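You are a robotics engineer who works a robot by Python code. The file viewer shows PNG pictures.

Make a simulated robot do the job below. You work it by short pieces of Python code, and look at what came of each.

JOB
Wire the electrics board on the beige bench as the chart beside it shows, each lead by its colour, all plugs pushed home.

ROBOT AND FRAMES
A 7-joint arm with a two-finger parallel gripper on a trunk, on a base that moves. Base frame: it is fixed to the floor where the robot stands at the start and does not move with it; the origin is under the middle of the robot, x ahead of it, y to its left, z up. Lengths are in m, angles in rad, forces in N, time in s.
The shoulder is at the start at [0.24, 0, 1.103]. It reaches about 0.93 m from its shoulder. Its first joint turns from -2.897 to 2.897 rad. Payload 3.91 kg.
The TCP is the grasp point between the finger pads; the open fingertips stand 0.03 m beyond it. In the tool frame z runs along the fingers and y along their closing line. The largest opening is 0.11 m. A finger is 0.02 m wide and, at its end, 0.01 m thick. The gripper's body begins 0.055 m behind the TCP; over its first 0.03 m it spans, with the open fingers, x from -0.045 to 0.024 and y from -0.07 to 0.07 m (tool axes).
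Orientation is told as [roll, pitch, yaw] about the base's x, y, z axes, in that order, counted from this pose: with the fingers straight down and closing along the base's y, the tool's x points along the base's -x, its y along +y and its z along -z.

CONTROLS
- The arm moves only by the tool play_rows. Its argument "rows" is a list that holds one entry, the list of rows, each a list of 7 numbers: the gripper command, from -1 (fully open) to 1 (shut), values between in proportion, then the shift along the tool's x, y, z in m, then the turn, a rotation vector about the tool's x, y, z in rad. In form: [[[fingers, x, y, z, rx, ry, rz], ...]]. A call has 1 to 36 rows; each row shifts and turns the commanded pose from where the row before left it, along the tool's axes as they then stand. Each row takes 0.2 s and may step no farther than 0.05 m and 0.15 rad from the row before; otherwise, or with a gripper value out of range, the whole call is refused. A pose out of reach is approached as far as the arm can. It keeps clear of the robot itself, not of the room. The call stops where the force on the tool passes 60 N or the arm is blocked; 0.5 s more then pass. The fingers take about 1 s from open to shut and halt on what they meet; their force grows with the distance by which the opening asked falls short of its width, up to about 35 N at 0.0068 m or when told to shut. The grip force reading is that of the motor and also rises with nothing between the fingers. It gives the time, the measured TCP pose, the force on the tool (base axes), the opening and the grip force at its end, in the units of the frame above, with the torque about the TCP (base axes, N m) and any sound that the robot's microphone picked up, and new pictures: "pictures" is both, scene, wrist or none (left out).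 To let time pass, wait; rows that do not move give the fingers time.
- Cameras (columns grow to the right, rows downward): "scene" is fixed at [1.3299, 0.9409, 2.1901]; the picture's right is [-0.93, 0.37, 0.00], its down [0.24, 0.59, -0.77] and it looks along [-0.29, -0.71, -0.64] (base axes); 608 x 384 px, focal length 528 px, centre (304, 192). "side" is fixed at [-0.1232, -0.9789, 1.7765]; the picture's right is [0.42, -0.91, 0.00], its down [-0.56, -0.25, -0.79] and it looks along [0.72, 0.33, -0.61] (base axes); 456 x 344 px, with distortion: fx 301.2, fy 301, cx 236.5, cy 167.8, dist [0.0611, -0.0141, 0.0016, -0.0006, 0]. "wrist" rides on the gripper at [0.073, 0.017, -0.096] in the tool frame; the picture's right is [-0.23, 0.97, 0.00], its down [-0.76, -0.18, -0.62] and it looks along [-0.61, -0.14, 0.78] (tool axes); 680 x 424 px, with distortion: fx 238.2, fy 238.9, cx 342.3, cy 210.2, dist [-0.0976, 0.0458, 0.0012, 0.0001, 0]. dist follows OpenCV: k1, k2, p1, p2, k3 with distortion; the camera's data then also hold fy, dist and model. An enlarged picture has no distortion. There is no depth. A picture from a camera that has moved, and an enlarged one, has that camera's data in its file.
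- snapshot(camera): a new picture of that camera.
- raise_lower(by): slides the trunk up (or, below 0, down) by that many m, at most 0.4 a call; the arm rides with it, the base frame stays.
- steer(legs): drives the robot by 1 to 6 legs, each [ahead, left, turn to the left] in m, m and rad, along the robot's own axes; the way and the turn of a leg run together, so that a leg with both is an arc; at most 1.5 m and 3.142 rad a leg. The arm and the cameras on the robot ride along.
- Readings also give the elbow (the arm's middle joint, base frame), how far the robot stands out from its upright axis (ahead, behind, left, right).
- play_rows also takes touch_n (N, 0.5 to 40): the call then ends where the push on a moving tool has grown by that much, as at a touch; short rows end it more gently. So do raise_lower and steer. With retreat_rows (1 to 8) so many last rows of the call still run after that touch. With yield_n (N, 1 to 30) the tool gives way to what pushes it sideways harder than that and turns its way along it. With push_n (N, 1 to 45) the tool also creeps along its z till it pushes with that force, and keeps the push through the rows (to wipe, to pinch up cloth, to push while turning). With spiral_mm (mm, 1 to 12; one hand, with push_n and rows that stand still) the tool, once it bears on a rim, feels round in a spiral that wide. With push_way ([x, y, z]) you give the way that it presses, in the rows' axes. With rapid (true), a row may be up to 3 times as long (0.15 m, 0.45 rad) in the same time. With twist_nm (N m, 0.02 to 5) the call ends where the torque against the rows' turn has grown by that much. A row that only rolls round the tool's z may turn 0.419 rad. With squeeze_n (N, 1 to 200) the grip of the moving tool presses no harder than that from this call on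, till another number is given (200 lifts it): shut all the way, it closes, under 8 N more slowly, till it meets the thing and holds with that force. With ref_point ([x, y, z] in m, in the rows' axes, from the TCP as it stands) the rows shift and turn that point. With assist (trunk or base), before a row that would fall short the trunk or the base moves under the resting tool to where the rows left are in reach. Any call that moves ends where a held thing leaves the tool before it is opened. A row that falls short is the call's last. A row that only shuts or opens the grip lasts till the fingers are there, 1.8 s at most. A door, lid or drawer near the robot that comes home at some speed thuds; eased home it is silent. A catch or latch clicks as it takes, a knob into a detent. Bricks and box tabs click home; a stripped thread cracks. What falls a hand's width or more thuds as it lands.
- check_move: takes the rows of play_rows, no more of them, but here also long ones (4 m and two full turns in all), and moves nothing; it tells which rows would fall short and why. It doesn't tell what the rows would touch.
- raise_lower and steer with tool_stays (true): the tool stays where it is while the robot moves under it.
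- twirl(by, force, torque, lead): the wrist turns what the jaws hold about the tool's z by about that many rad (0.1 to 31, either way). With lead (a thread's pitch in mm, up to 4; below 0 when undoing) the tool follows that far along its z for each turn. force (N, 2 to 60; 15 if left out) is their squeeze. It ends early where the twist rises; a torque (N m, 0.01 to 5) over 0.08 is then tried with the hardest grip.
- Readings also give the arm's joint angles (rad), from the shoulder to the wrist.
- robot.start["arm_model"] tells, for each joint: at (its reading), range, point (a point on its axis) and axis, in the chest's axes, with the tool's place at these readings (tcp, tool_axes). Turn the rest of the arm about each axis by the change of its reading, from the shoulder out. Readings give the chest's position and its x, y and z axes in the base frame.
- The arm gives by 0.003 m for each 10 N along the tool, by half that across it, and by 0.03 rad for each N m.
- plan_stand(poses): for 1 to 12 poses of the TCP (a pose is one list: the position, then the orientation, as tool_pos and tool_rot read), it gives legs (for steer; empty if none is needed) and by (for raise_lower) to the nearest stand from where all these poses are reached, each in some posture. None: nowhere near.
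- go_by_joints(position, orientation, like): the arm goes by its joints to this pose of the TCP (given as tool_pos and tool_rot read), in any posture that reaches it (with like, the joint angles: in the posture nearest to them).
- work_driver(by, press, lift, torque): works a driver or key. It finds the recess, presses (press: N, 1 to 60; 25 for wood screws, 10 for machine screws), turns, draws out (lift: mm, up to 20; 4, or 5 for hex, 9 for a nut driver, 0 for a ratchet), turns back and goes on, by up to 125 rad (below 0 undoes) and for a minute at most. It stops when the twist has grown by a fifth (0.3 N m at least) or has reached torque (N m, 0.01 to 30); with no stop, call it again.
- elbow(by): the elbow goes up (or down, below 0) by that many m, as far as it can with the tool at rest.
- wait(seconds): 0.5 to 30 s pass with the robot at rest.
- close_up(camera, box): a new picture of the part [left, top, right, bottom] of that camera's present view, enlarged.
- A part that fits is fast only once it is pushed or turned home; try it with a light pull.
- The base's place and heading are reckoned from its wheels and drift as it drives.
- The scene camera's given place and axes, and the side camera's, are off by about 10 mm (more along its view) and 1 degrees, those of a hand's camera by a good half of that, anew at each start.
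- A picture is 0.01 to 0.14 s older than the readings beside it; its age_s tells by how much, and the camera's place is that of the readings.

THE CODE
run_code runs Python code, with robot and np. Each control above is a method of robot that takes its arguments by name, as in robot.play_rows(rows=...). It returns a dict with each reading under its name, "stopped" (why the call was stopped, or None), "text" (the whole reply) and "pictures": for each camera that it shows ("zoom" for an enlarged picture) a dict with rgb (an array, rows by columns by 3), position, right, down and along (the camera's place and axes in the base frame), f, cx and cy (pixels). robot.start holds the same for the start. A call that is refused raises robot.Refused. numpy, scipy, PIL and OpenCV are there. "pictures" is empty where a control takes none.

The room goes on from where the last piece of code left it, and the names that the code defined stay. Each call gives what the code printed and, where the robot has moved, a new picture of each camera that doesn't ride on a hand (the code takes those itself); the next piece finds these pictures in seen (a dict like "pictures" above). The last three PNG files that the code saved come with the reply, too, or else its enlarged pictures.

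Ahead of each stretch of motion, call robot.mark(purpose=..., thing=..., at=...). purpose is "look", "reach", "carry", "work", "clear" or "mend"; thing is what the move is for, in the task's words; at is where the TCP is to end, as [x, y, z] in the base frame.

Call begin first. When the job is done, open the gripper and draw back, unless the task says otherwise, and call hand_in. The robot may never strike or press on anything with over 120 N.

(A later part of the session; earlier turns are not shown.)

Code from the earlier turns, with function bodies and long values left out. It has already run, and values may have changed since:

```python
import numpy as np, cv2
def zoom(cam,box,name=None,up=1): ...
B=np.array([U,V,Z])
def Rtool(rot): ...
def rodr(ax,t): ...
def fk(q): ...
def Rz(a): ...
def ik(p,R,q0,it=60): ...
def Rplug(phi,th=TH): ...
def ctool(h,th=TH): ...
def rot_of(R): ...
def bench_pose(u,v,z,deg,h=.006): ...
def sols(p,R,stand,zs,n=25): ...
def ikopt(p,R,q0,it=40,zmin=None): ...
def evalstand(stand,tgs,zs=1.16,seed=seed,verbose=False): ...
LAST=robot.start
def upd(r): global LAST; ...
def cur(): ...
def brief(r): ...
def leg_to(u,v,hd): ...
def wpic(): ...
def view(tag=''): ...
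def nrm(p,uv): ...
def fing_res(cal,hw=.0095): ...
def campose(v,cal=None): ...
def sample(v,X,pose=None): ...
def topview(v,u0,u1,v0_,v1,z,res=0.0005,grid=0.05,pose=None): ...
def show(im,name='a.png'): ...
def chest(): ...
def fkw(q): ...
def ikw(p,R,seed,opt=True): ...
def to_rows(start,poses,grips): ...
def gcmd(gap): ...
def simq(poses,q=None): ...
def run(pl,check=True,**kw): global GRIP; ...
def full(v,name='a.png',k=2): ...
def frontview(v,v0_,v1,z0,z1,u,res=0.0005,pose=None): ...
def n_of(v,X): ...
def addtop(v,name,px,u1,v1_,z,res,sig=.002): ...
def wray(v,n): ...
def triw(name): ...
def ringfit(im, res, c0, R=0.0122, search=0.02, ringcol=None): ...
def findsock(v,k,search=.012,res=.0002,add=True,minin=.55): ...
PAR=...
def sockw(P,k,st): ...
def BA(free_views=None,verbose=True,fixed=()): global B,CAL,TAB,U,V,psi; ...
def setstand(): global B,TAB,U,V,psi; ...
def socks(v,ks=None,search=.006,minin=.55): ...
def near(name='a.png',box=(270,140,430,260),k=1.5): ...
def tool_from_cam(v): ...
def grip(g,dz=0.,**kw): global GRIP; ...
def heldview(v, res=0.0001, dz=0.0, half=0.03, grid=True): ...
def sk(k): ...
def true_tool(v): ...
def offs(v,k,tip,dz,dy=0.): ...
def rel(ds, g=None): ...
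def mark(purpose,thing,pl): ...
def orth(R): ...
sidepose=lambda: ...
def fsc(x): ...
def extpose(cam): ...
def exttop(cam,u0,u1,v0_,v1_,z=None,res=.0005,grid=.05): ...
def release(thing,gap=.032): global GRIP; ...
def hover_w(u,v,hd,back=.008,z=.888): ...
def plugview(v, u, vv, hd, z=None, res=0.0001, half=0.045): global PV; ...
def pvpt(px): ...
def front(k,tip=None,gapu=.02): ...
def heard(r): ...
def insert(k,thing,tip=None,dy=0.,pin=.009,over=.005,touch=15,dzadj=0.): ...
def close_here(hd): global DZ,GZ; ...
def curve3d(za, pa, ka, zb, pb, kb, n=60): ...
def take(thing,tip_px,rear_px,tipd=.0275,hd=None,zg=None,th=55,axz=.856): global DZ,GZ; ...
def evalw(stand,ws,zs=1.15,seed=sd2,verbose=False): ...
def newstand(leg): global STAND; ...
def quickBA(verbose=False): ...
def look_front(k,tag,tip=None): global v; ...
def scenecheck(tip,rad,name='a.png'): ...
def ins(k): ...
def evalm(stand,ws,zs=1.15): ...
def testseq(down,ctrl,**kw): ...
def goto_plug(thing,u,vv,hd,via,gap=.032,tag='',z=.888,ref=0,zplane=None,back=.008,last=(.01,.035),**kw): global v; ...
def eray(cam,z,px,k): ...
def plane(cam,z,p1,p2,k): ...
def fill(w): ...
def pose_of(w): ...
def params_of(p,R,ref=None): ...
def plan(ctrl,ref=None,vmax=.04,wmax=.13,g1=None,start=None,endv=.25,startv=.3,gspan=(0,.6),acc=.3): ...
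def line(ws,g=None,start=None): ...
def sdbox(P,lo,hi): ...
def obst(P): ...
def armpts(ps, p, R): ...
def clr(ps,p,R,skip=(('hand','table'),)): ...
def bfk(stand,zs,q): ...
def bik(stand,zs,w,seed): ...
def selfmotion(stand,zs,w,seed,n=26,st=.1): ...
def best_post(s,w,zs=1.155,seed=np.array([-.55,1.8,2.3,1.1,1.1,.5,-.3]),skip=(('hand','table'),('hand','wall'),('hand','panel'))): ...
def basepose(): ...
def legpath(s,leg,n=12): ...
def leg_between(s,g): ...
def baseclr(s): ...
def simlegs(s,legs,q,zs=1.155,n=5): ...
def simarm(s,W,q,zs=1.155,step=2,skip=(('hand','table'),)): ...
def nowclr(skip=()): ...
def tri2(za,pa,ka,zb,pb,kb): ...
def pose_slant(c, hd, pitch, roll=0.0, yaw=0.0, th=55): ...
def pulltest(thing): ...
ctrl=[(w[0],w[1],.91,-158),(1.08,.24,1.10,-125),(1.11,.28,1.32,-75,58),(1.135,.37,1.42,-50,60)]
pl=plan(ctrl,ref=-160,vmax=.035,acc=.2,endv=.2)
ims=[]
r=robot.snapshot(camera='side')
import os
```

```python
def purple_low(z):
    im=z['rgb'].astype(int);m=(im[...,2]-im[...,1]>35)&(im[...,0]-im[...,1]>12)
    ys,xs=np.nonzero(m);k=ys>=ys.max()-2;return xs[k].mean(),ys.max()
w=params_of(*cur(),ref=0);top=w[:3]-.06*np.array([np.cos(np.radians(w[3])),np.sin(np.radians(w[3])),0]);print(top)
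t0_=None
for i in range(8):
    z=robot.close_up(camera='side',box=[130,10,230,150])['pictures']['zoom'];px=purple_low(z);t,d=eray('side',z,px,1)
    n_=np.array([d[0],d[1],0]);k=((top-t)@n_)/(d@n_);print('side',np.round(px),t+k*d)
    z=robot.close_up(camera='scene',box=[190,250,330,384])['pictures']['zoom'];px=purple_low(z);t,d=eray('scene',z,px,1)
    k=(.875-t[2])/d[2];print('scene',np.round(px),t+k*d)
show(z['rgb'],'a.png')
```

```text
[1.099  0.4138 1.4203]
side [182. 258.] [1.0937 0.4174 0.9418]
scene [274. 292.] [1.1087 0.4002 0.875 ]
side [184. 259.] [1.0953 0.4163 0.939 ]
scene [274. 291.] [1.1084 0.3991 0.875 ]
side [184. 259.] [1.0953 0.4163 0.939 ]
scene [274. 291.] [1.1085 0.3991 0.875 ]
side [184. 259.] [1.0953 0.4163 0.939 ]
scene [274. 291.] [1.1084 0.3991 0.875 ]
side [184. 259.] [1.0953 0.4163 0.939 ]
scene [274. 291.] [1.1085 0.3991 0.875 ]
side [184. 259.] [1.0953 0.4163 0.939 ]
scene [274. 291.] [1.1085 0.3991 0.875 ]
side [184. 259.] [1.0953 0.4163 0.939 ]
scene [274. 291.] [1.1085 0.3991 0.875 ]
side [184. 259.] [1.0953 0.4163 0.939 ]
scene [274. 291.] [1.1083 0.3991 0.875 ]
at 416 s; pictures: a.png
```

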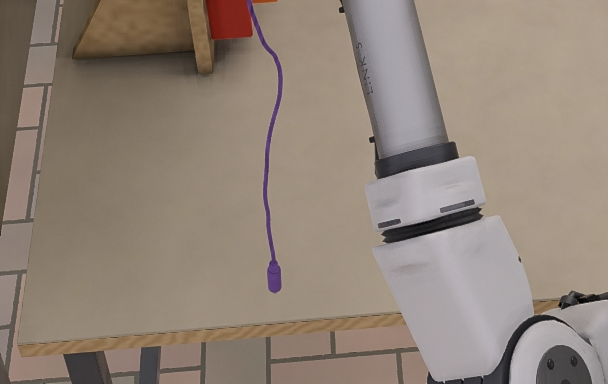

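```python
s=basepose();q=np.array(LAST['joint angles'])
l1=leg_between(s,(.13,.24,0));s1=legpath(s,l1)[-1];l2=leg_between(s1,(.20,-.49,np.radians(6)));print(l1,l2)
s3=simlegs(s,[l1,l2],q,n=4);a=bfk(s3,1.156,q)
robot.mark(purpose='carry',thing='purple lead',at=[round(float(x),3) for x in B.T@a[1]])
r=newstand([l1,l2]);print(basepose(),params_of(*cur(),ref=0))
v=view('back');socks(v,search=.02)
show(cv2.resize(v['full']['rgb'],(1360,848),interpolation=cv2.INTER_CUBIC),'a.png')
zb=zoom('scene',[200,60,400,280],'b.png',1.5)
```

```text
[-0.1253580484628051, -0.6683123210444707, 0.8791275435569771] [0.03171330802835165, -0.732997957319622, 0.10471975511965978]
[  0.38   0.68 -37.78] base 0.399 tool [1.06 0.43 1.44] elb [0.77 0.78 1.31] [(0.285, 'upper', 'table')]
[  0.26   0.55 -25.19] base 0.445 tool [0.98 0.46 1.44] elb [0.63 0.74 1.31] [(0.312, 'upper', 'table')]
[  0.18   0.4  -12.59] base 0.512 tool [0.9  0.47 1.44] elb [0.49 0.67 1.31] [(0.353, 'upper', 'table')]
[0.13 0.24 0.  ] base 0.562 tool [0.82 0.46 1.44] elb [0.38 0.57 1.31] [(0.384, 'upper', 'table')]
[0.14 0.06 1.5 ] base 0.551 tool [0.82 0.3  1.44] elb [0.38 0.39 1.31] [(0.377, 'upper', 'table')]
[ 0.16 -0.13  3.  ] base 0.536 tool [0.83 0.13 1.44] elb [0.39 0.21 1.31] [(0.366, 'upper', 'table')]
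[ 0.18 -0.31  4.5 ] base 0.516 tool [ 0.84 -0.03  1.44] elb [0.4  0.04 1.31] [(0.353, 'upper', 'table')]
[ 0.2  -0.49  6.  ] base 0.492 tool [ 0.86 -0.2   1.44] elb [ 0.41 -0.14  1.31] [(0.337, 'upper', 'table')]
stopped: None | t 428.0 tcp [ 0.7726 -0.4401  1.4363] bench [ 0.8615 -0.2199  1.4363] rot [-0.005  1.044  2.982] F [-0.1494  0.1664 -0.1   ] T [ 0.01 -0.01 -0.01] gap 0.0122 gf 34.8
   q [-1.54  1.87  0.72  1.74  1.48  1.35 -0.42] elbow [ 0.4415 -0.1534  1.2893] chest z 1.157
   >> cut short: leg 1
stand 8 [ 0.2041 -0.5141] 0.10687245644302293
[ 0.2041 -0.5141  0.1069] [ 0.8792 -0.2179  1.4193  6.4516 59.8171 -0.144 ]
ROOF d mm [12.8  3.7] r 0.0126 q 0.71 | CHARGER d mm [13.3  6.8] r 0.0126 q 0.74 | PANEL d mm [13.3  3.1] r 0.0126 q 0.69 | REGOUT d mm [12.9  5.1] r 0.0126 q 0.69 | MONITOR d mm [15.1  9.9] r 0.0145 q 0.19 | SOLAR d mm [13.6  3.9] r 0.0125 q 0.38 | MAINS d mm [11.5  5. ] r 0.0144 q 0.29 | FAN d mm [19.8 12.4] r 0.0123 q 1.0 | HEATER d mm [ -6.7 -15.9] r 0.0131 q 0.26 | PUMP d mm [17.2 13.5] r 0.0121 q 0.76 | LIGHTS d mm [-16.6 -15.3] r 0.0137 q 0.28 | FRIDGE d mm [ 1.1 15.3] r 0.0127 q 0.28 | FEED d mm [16.6 15.9] r 0.0125 q 0.69 | F1 d mm [19.1 18.5] r 0.0123 q 0.89 | F2 d mm [21.5 20.6] r 0.0123 q 0.78 | F3 d mm [ 1.  16.5] r 0.012 q 0.44 | F4 d mm [ 1.4 20.8] r 0.0144 q 0.24 | F5 d mm [ 4.4 20.8] r 0.0126 q 0.26 |
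at 434 s; pictures: scene, side, a.png, b.png
```

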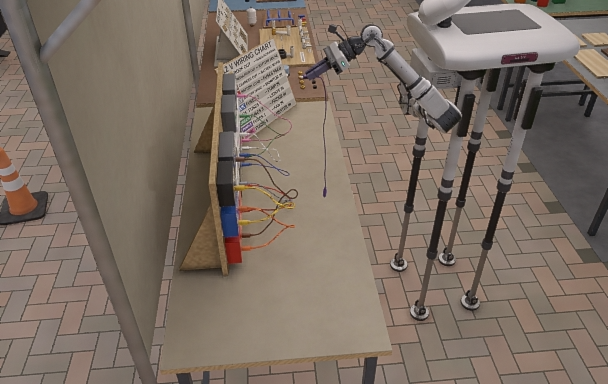

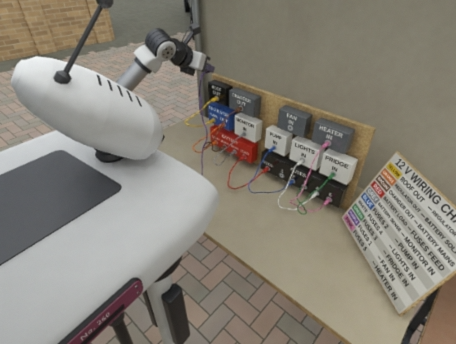

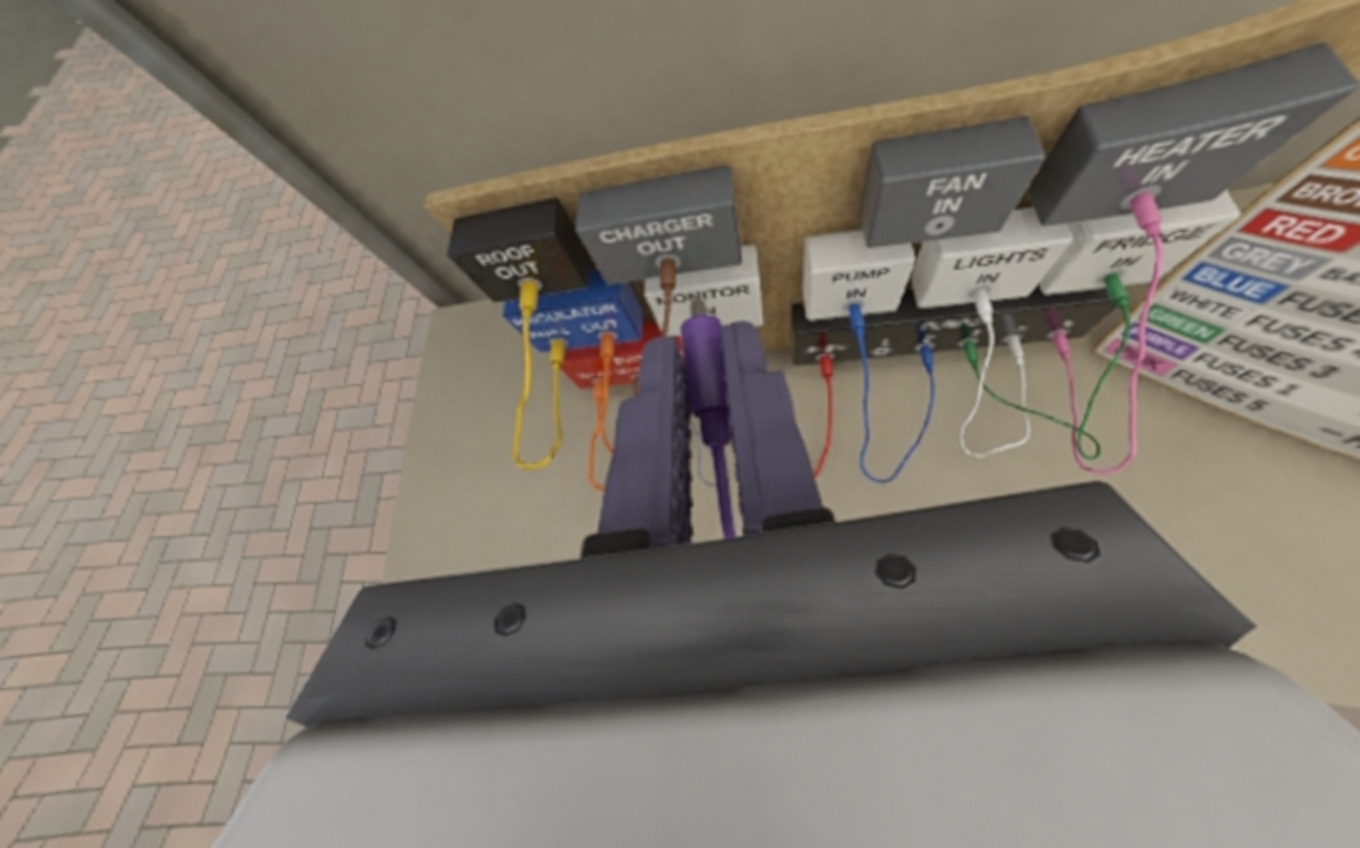

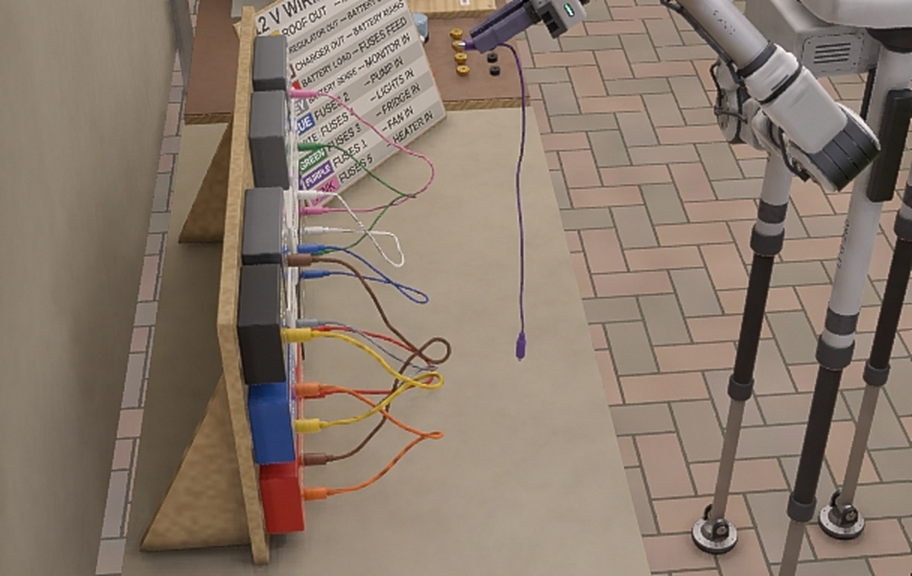

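```python
quickBA();socks(v,search=.006);quickBA();socks(v);print(PAR['st8'],v.get('adj'));OFF=np.array([PAR['st8'][1]-1.121,PAR['st8'][2]-.0009,0])
print(basepose(),params_of(*cur(),ref=0),sk('F1'),sk('FAN'),sk('PUMP'),sk('LIGHTS'))
za=zoom('side',[180,120,340,240],'a.png',2);zb=zoom('scene',[225,110,345,215],'b.png',1.5)
```

```text
ROOF d mm [0.1 0.3] r 0.0127 q 0.76 | CHARGER d mm [0.1 0.3] r 0.0127 q 0.78 | PANEL d mm [ 0.4 -0.5] r 0.0127 q 0.75 | REGOUT d mm [ 0.4 -0.4] r 0.0127 q 0.72 | MONITOR d mm [2.2 0.4] r 0.0153 q 0.19 | SOLAR d mm [ 0.7 -0.6] r 0.0126 q 0.42 | MAINS d mm [-0.6 -1.3] r 0.0139 q 0.29 | LOAD d mm [-6.3  2.9] r 0.0114 q 0.21 | FAN d mm [0.  0.6] r 0.0127 q 1.0 | HEATER d mm [0.3 0.8] r 0.0126 q 0.82 | PUMP d mm [-0.2 -0.2] r 0.0125 q 0.78 | LIGHTS d mm [0.1 0.5] r 0.0126 q 0.72 | FRIDGE d mm [0.3 0.9] r 0.0124 q 0.72 | FEED d mm [-0.1 -0.4] r 0.0128 q 0.69 | F1 d mm [-0.2 -0.5] r 0.0128 q 0.93 | F2 d mm [-0.2 -0.3] r 0.0127 q 0.72 | F3 d mm [-0.2 -0.2] r 0.0128 q 0.71 | F4 d mm [-0.3  0.1] r 0.0127 q 0.76 | F5 d mm [-0.4  0.1] r 0.0128 q 0.71 | 
ROOF d mm [-0.2  0.5] r 0.0127 q 0.76 | CHARGER d mm [-0.   0.4] r 0.0127 q 0.76 | PANEL d mm [ 0.3 -0.3] r 0.0126 q 0.75 | REGOUT d mm [ 0.2 -0.3] r 0.0127 q 0.72 | MONITOR d mm [2.1 0.4] r 0.0152 q 0.21 | SOLAR d mm [ 0.8 -0.7] r 0.0126 q 0.43 | MAINS d mm [-0.7 -1.4] r 0.014 q 0.29 | LOAD d mm [-6.3  2.9] r 0.0114 q 0.19 | FAN d mm [0.1 0.5] r 0.0127 q 1.0 | HEATER d mm [0.4 0.6] r 0.0126 q 0.82 | PUMP d mm [-0.1 -0.3] r 0.0125 q 0.76 | LIGHTS d mm [0.2 0.3] r 0.0126 q 0.72 | FRIDGE d mm [0.4 0.6] r 0.0124 q 0.72 | FEED d mm [-0.  -0.6] r 0.0128 q 0.69 | F1 d mm [-0.2 -0.8] r 0.0128 q 0.93 | F2 d mm [-0.2 -0.6] r 0.0127 q 0.72 | F3 d mm [-0.2 -0.5] r 0.0128 q 0.72 | F4 d mm [-0.3 -0.3] r 0.0127 q 0.76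 | F5 d mm [-0.3 -0.4] r 0.0128 q 0.71 | 
[-0.2507  1.1314  0.0017] [-0.      0.     -0.0005  0.0007  0.0004 -0.    ]
[ 0.1952 -0.5175  0.0897] [ 0.8753 -0.2329  1.4193  5.4696 59.8171 -0.144 ] [ 1.1314 -0.4173  0.9085] [ 1.1314 -0.4272  1.163 ] [ 1.1314 -0.3623  1.0382] [ 1.1314 -0.5071  1.0382]
at 434 s; pictures: a.png, b.png
```

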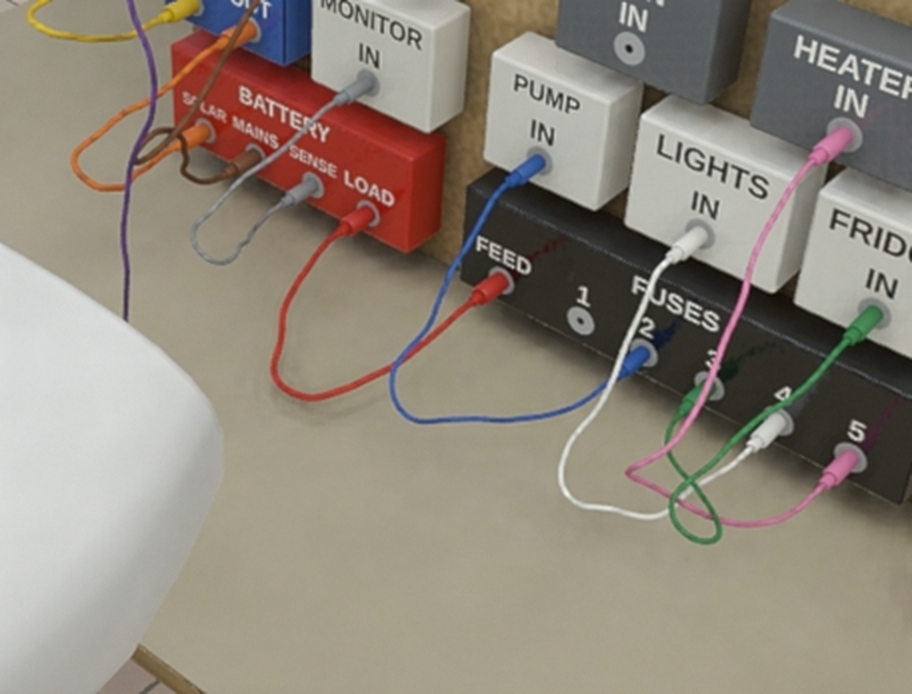

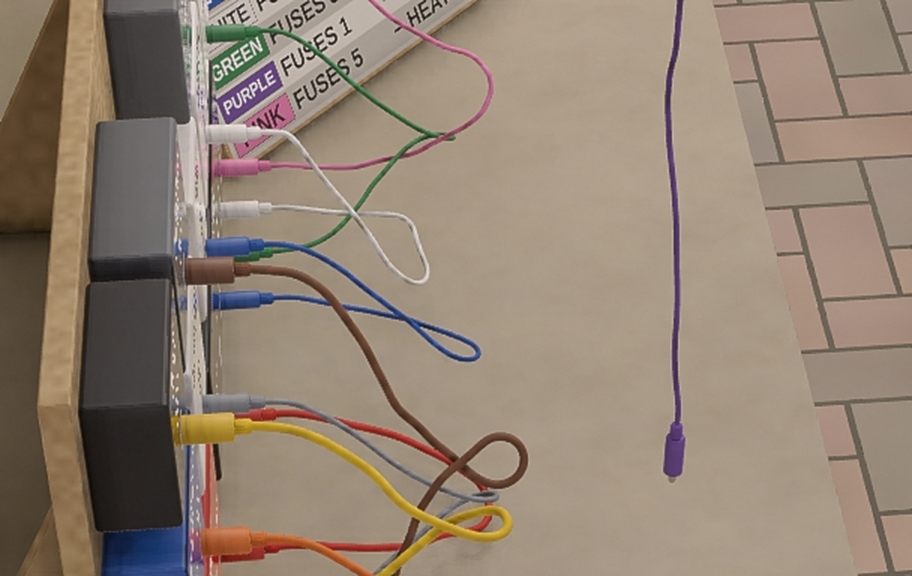

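```python
cb=curve3d(zb,[(264,245),(300,250),(340,270),(400,315),(445,352),(470,359),(479,350),(460,338),(410,320),(340,305),(275,297)],1.5,
           za,[(505,183),(480,215),(455,265),(432,320),(400,360),(392,385),(400,410),(420,421),(480,419),(560,413),(620,373)],2,n=30)
cwh=curve3d(zb,[(258,131),(285,134),(310,160),(355,215),(390,265),(415,282),(428,268),(415,230),(400,215),(340,211),(272,208)],1.5,
           za,[(670,258),(650,285),(630,340),(605,405),(570,445),(561,475),(570,500),(600,509),(655,517),(700,485),(750,447)],2,n=30)
print(np.round(cb[::6],3));print(np.round(cwh[::6],3))
def handclr(w,C,gap=.012):
    p,R=pose_of(w);L=(np.array([B.T@c[:3] for c in C])-p)@R
    d=[sdbox(L,(-.024,-.07,-.072),(.024,.07,-.055)),sdbox(L,(-.022,-.062,-.11),(.022,.062,-.072)),sdbox(L,(-.045,-.018,-.09),(0,.018,-.057)),sdbox(L,(-.011,-gap/2-.018,-.055),(.011,gap/2+.018,.03)),np.linalg.norm(L-[.078,.017,-.104],axis=1)-.022,sdbox(L,(-.04,-.04,-.24),(.04,.04,-.11))]
    d=np.array(d);i,j=np.unravel_index(d.argmin(),d.shape);return round(float(d.min()),3),int(i),np.round(C[j][:3],2)
f=front('F1',tip=.028);print(f)
for ro in (-20,-10,0,10,20):
    print(ro,[(handclr((u_,f[1],z_,0,55,ro),cb)[:2],handclr((u_,f[1],z_,0,55,ro),cwh)[:2]) for u_,z_ in ((1.06,1.0),(1.075,.95),(f[0],f[2]),(f[0]+.029,f[2]))])
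t,d=eray('scene',zb,(673,480),1.5);print(t+d*(.92-t[2])/d[2])
```

```text
[[ 1.09  -0.361  1.038  0.002]
 [ 1.06  -0.363  1.028  0.002]
 [ 1.032 -0.365  1.003  0.   ]
 [ 1.007 -0.367  0.975  0.   ]
 [ 0.981 -0.364  0.948  0.001]
 [ 0.953 -0.367  0.924  0.   ]
 [ 0.948 -0.4    0.91   0.003]
 [ 0.977 -0.426  0.909  0.   ]
 [ 1.01  -0.45   0.905  0.001]
 [ 1.045 -0.469  0.903  0.001]
 [ 1.081 -0.475  0.907  0.003]]
[[ 1.094 -0.506  1.037  0.002]
 [ 1.066 -0.507  1.022  0.001]
 [ 1.048 -0.508  0.991  0.001]
 [ 1.031 -0.51   0.961  0.002]
 [ 1.013 -0.505  0.93   0.003]
 [ 0.993 -0.5    0.905  0.002]
 [ 0.974 -0.522  0.891  0.003]
 [ 0.98  -0.558  0.899  0.002]
 [ 1.    -0.583  0.903  0.002]
 [ 1.035 -0.588  0.904  0.001]
 [ 1.07  -0.593  0.906  0.001]]
(np.float64(1.0833962502367964), np.float64(-0.4172509925743566), np.float64(0.9096591671520395), 0)
-20 [((0.032, 3), (0.056, 0)), ((0.022, 0), (0.018, 0)), ((-0.003, 0), (0.002, 0)), ((0.01, 1), (0.004, 1))]
-10 [((0.031, 3), (0.063, 3)), ((0.015, 0), (0.027, 0)), ((-0.004, 0), (0.011, 0)), ((-0.001, 1), (0.014, 0))]
0 [((0.029, 3), (0.066, 3)), ((0.009, 0), (0.038, 0)), ((-0.006, 1), (0.021, 0)), ((-0.011, 1), (0.021, 0))]
10 [((0.026, 3), (0.066, 3)), ((0.003, 0), (0.05, 0)), ((-0.011, 1), (0.032, 0)), ((-0.008, 1), (0.031, 0))]
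20 [((0.021, 3), (0.066, 3)), ((-0.001, 0), (0.059, 0)), ((-0.014, 1), (0.043, 0)), ((-0.005, 1), (0.037, 0))]
[ 0.8189 -0.2214  0.92  ]
at 434 s; pictures: none, as the robot has not moved
```

```python
ctrl=[(.876,-.233,1.36,5,59),(.855,-.285,1.30,4,58),(.84,-.385,1.19,2,56,-3),(.92,-.425,1.09,0,55,-9),(1.02,-.419,1.03,0,55,-13),(1.05,-.418,1.0,0,55,-13)]
pl=plan(ctrl,ref=0,vmax=.03,acc=.2,endv=.4);q=simarm(basepose(),list(pl['W'])+[np.array([1.112,f[1],f[2],0,55,-13])],np.array(LAST['joint angles']),step=3)
mark('carry','purple lead',pl);r=run(pl)
if r is not None:
    v=view('preF1');socks(v);quickBA()
    show(cv2.resize(v['full']['rgb'],(1360,848),interpolation=cv2.INTER_CUBIC),'a.png')
    za=zoom('side',[180,120,340,240],'b.png',2);zb=zoom('scene',[225,110,365,225],'c.png',1.5)
```

```text
[ 0.875 -0.233  1.407  5.371 59.651] [-1.55  1.86  0.73  1.77  1.49  1.34 -0.44] e 0.0 elb [ 0.43 -0.16  1.28] [(0.341, 'upper', 'table'), (0.375, 'hand', 'boxes')]
[ 0.868 -0.254  1.341  4.632 58.66 ] [-1.6   1.75  0.78  1.98  1.55  1.29 -0.53] e 0.0 elb [ 0.42 -0.15  1.25] [(0.341, 'upper', 'table'), (0.349, 'hand', 'boxes')]
[ 0.853 -0.31   1.273  3.491 57.493] [-1.64  1.7   0.84  2.24  1.64  1.26 -0.7 ] e 0.0 elb [ 0.4  -0.14  1.22] [(0.34, 'hand', 'boxes'), (0.341, 'upper', 'table')]
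[ 0.853 -0.367  1.204  2.228 56.344] [-1.6   1.7   0.97  2.44  1.8   1.24 -0.9 ] e 0.0 elb [ 0.42 -0.14  1.22] [(0.327, 'cam', 'boxes'), (0.341, 'upper', 'table')]
[ 0.889 -0.405  1.134  0.923 55.475] [-1.44  1.72  1.22  2.48  2.08  1.23 -1.06] e 0.0 elb [ 0.48 -0.14  1.22] [(0.276, 'cam', 'boxes'), (0.326, 'cam', 'panel')]
[ 0.954 -0.419  1.074  0.182 55.091] [-1.25  1.7   1.45  2.35  2.33  1.21 -1.11] e 0.0 elb [ 0.55 -0.16  1.2 ] [(0.21, 'cam', 'boxes'), (0.26, 'cam', 'panel')]
[ 1.023 -0.419  1.023  0.006 55.003] [-1.1   1.64  1.6   2.14  2.48  1.15 -1.09] e 0.0 elb [ 0.6  -0.18  1.18] [(0.14, 'cam', 'boxes'), (0.19, 'cam', 'panel')]
[ 1.112 -0.417  0.91   0.    55.   ] [-0.9   1.47  1.77  1.78  2.69  0.97 -1.09] e 0.0 elb [ 0.66 -0.22  1.11] [(0.051, 'cam', 'boxes'), (0.101, 'cam', 'panel')]
stopped: None | t 438.3 tcp [ 0.8953 -0.6657  1.0195] bench [ 1.0325 -0.4227  1.0195] rot [-0.377  0.924  2.586] F [-0.0792  1.1152  0.3   ] T [-0.01 -0.01  0.02] gap 0.0122 gf 34.8
   q [-1.04  1.59  1.63  2.05  2.52  1.12 -1.06] elbow [ 0.6146 -0.1871  1.1576] chest z 1.1519
   >> joints allow a turn about the tool's z of: [4.538, -2.618]
   err mm [-1.2 -0.6  1.6] rad [-0.0032  0.0013  0.0015] params [  1.0487  -0.4186   1.0015   0.0676  54.9262 -12.8177]
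PANEL d mm [-5.   6.7] r 0.0124 q 0.15 | REGOUT d mm [-4.8  0.1] r 0.0124 q 0.74 | MONITOR d mm [-3.5  0.4] r 0.0124 q 0.82 | SOLAR d mm [-6.6  1.9] r 0.0125 q 0.6 | MAINS d mm [-5.8  2. ] r 0.0124 q 0.65 | SENSE d mm [-5.  2.] r 0.0125 q 0.78 | LOAD d mm [-4.4  2.2] r 0.0125 q 0.71 | PUMP d mm [-1.9  0.9] r 0.0124 q 0.82 | FEED d mm [-2.4  2.5] r 0.0125 q 0.76 | F1 d mm [-1.5  2.8] r 0.0126 q 1.0 | F2 d mm [-0.8  3. ] r 0.0125 q 0.82 | F3 d mm [0.1 3.2] r 0.0125 q 0.82 | F4 d mm [0.9 3.4] r 0.0124 q 0.82 |
at 438 s; pictures: scene, side, a.png, b.png, c.png
```

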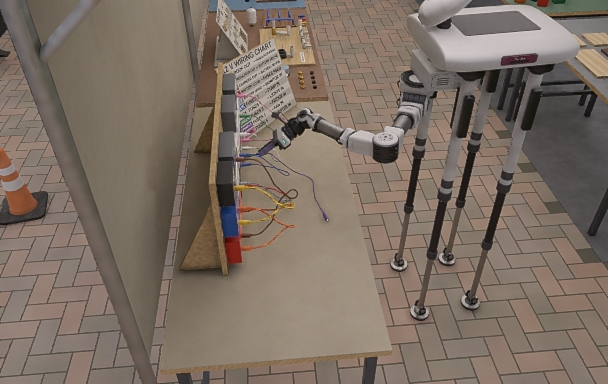

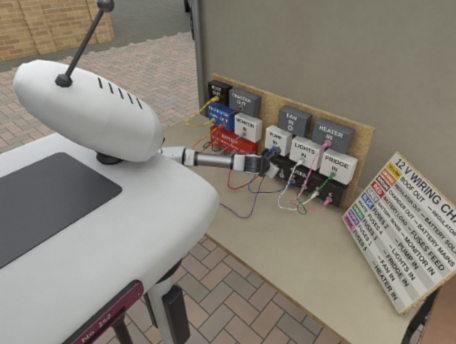

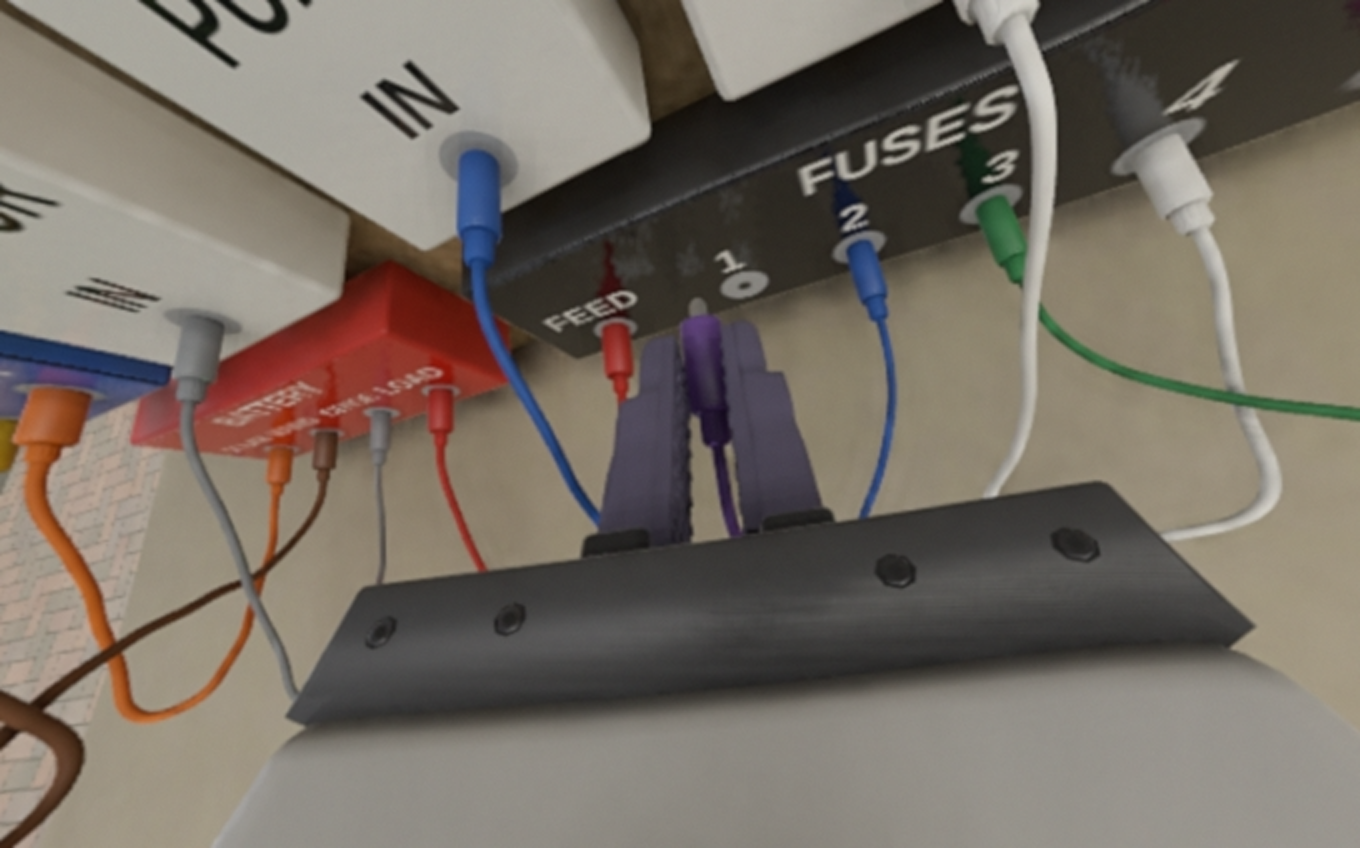

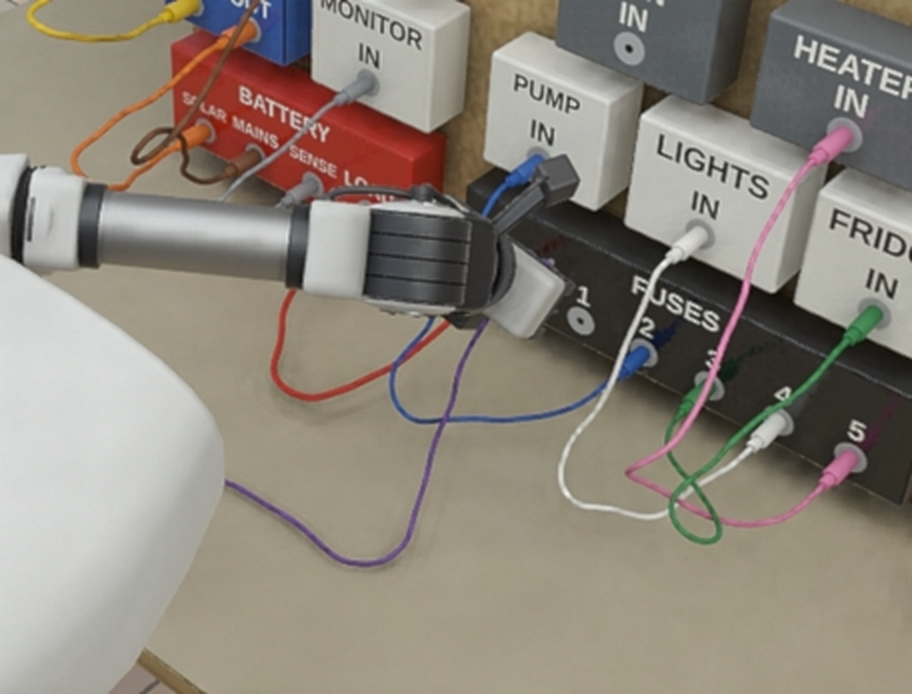

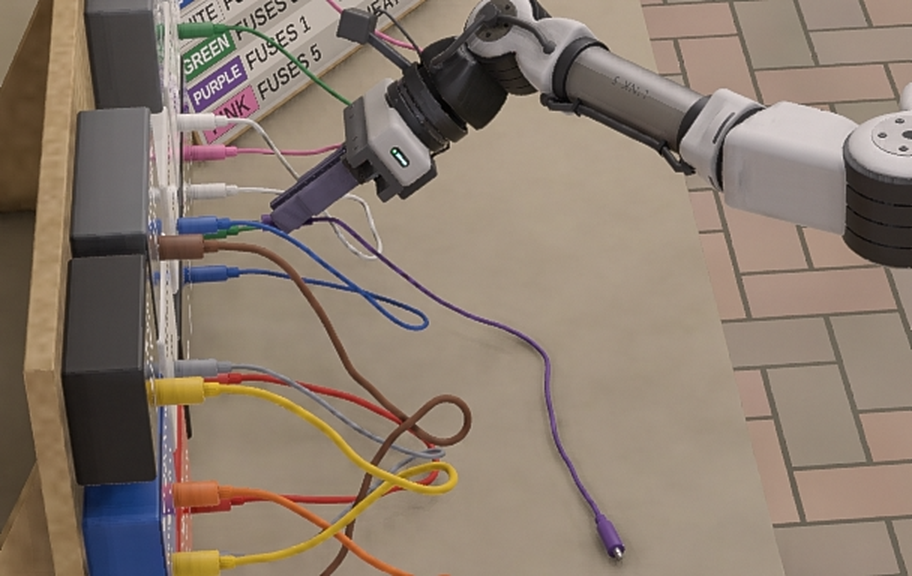

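```python
f=front('F1',tip=.0285);print(f,PAR['st8'])
pl=plan([(1.058,f[1]-.002,.96,0,55,-13),(1.07,f[1],f[2]+.003,0,55,-13),(f[0],f[1],f[2],0,55,-13)],ref=0,vmax=.025,startv=.4)
mark('carry','purple lead',pl);r=run(pl)
if r is not None:
    look_front('F1','f1',tip=.0285);scenecheck(.0285,.0065,'b.png');za=zoom('side',[220,140,320,215],'c.png',2)
```

```text
(np.float64(1.083610551850246), np.float64(-0.41866090296716435), np.float64(0.9096591671520395), 0) [-0.2498  1.1321  0.0003]
stopped: None | t 439.9 tcp [ 0.9296 -0.673   0.9261] bench [ 1.0671 -0.4223  0.9261] rot [-0.39   0.924  2.575] F [ 0.5092  0.0267 -0.1   ] T [ 0.01  0.   -0.01] gap 0.0122 gf 34.7
   q [-0.96  1.44  1.77  1.88  2.72  1.02 -1.09] elbow [ 0.6376 -0.2081  1.1007] chest z 1.1533
   >> joints allow a turn about the tool's z of: [5.061, -2.443]
   err mm [-0.2  0.5 -1.5] rad [ 0.0043 -0.0011 -0.0001] params [  1.0834  -0.4181   0.9082   0.012   55.0674 -13.2449]
cam params [  1.0837  -0.4175   0.9086  -0.0548  55.0052 -13.3293]
SOLAR d mm [-6.4 -4.4] r 0.0127 q 0.29 | MAINS d mm [-5.4  3. ] r 0.0124 q 0.61 | SENSE d mm [-4.3  2.8] r 0.0124 q 0.78 | LOAD d mm [-3.5  2.8] r 0.0124 q 0.72 | FEED d mm [-1.   2.5] r 0.0125 q 0.75 | F1 d mm [-0.   2.5] r 0.0125 q 1.0 | F2 d mm [0.8 2.5] r 0.0125 q 0.81 | F3 d mm [1.7 2.4] r 0.0124 q 0.81 | 
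socket - tip (u,v,z) mm [21.3 -0.9  1.7] axis [ 1.     -0.0009 -0.0016]
px per mm 8.86885103611028
at 440 s; pictures: scene, side, a.png, b.png, c.png
```

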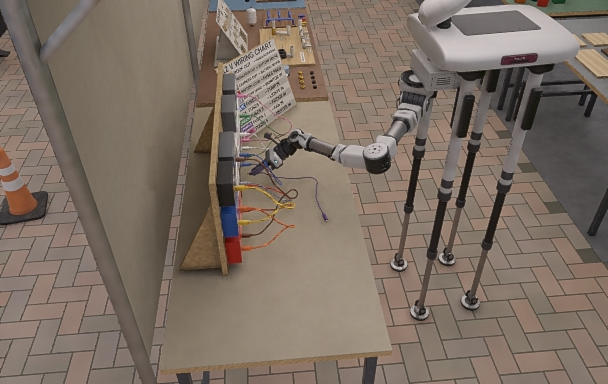

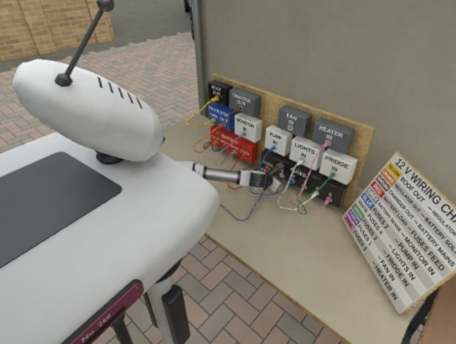

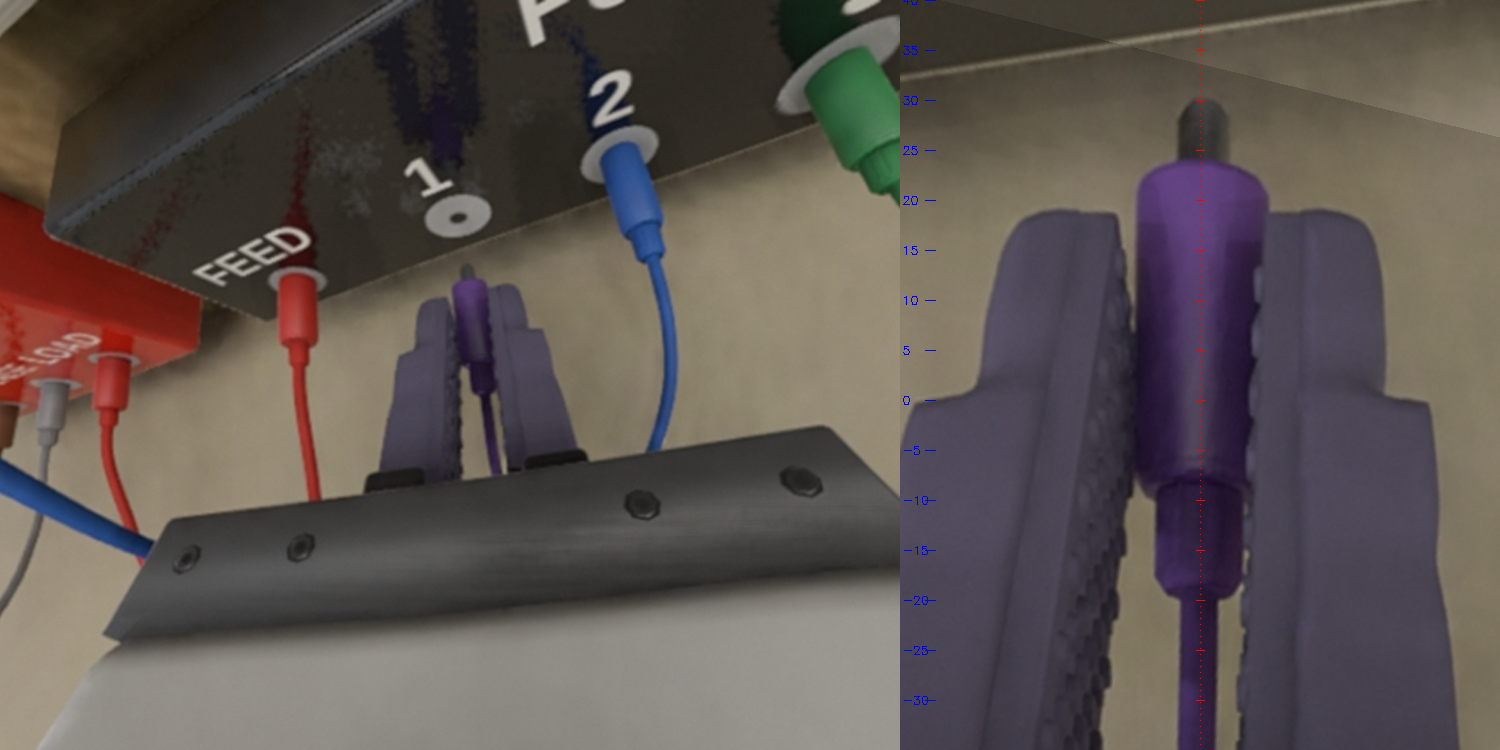

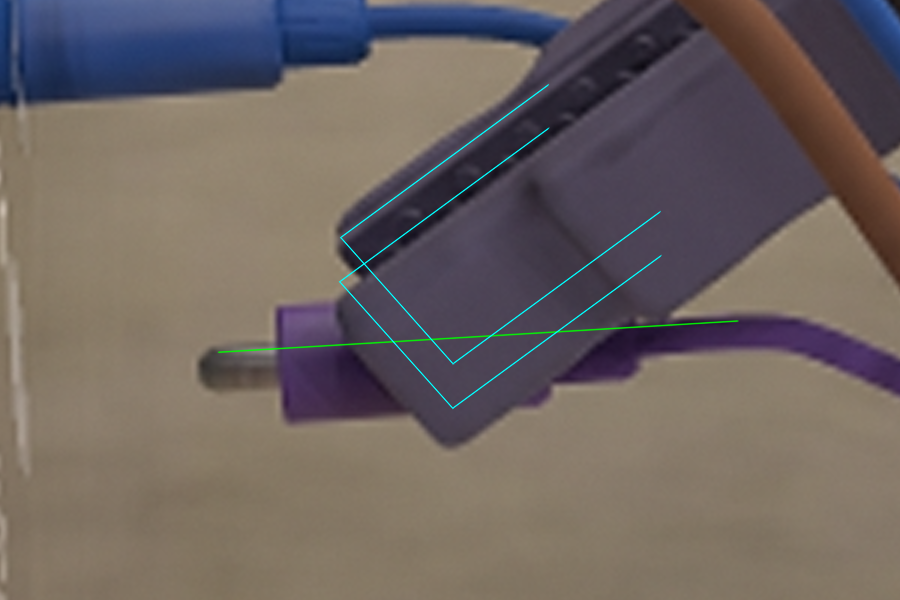

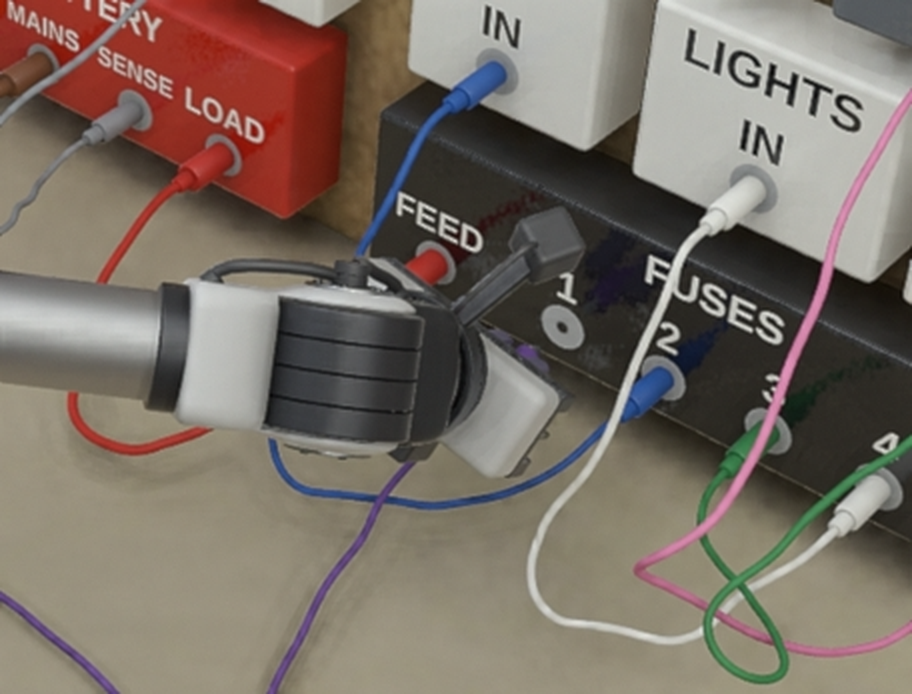

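```python
DZ=-.0015;socks(v);quickBA();socks(v);print(PAR['st8'],v.get('adj'));d=offs(v,'F1',.0305,DZ,.0002)
print(params_of(*cur(),ref=0),params_of(*true_tool(v),ref=0))
```

```text
SOLAR d mm [-1.4 -7.1] r 0.0131 q 0.26 | MAINS d mm [-0.2  0.1] r 0.0126 q 0.61 | SENSE d mm [-0.2  0.1] r 0.0126 q 0.78 | LOAD d mm [-0.3  0.1] r 0.0126 q 0.72 | FEED d mm [ 0.1 -0.1] r 0.0127 q 0.75 | F1 d mm [-0.  0.] r 0.0126 q 1.0 | F2 d mm [0. 0.] r 0.0126 q 0.81 | F3 d mm [0. 0.] r 0.0126 q 0.81 | 
SOLAR d mm [-1.3 -7. ] r 0.0131 q 0.29 | MAINS d mm [-0.2  0.1] r 0.0126 q 0.62 | SENSE d mm [-0.2  0.1] r 0.0126 q 0.78 | LOAD d mm [-0.3  0.1] r 0.0126 q 0.72 | FEED d mm [ 0.1 -0. ] r 0.0127 q 0.75 | F1 d mm [-0.  0.] r 0.0126 q 1.0 | F2 d mm [0. 0.] r 0.0126 q 0.81 | F3 d mm [0. 0.] r 0.0126 q 0.81 | 
[-0.2497  1.1325  0.0004] [-0.0007 -0.0001 -0.0004 -0.0003  0.0023  0.0003]
socket - tip (u,v,z) mm [19.3 -0.8  2.1] axis [ 1.     -0.0008 -0.002 ]
[  1.0834  -0.4182   0.9082   0.0031  55.0674 -13.2449] [  1.0827  -0.418    0.908   -0.0732  54.8806 -13.2794]
at 440 s; pictures: none, as the robot has not moved
```

```python
ok=insert('F1','purple lead',tip=.0305,dy=.0002,over=.0055);print(ok)
show(cv2.resize(wpic()['rgb'],(1360,848),interpolation=cv2.INTER_CUBIC))
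show(exttop('scene',.68,1.0,-.5,-.05,z=TAB+.007,res=.0004),'b.png')
```

```text
socket - tip (u,v,z) mm [19.3 -0.8  2.1] axis [ 1.     -0.0008 -0.002 ]
stopped: stopped in row 12: the force on the tool changed by as much as was asked; the commanded pose now lies on the row's line, as far along as the tool got | t 443.2 tcp [ 0.9564 -0.6806  0.9288] bench [ 1.0949 -0.4232  0.9288] rot [-0.384  0.914  2.584] F [-3.8779 -0.5761  0.2   ] T [0.02 0.01 0.05] gap 0.0122 gf 34.5
   q [-0.9   1.45  1.75  1.77  2.67  0.99 -1.06] elbow [ 0.6554 -0.2187  1.1046] chest z 1.1549
   >> joints allow a turn about the tool's z of: [5.061, -2.443]
   >> heard: snap
   >> stopped in row 12: the force on the tool changed by as much as was asked; the commanded pose now lies on the row's line, as far along as the tool got
   err mm [-5.9  0.   0.6] rad [-0.0004  0.0106  0.0042] params 
depth mm 8.6 of 9.0 ['heard: snap']
pull: F [ 5.0321 -0.3887 -0.22  ] moved mm -0.3 [] None
True
at 444 s; pictures: scene, side, a.png, b.png
```

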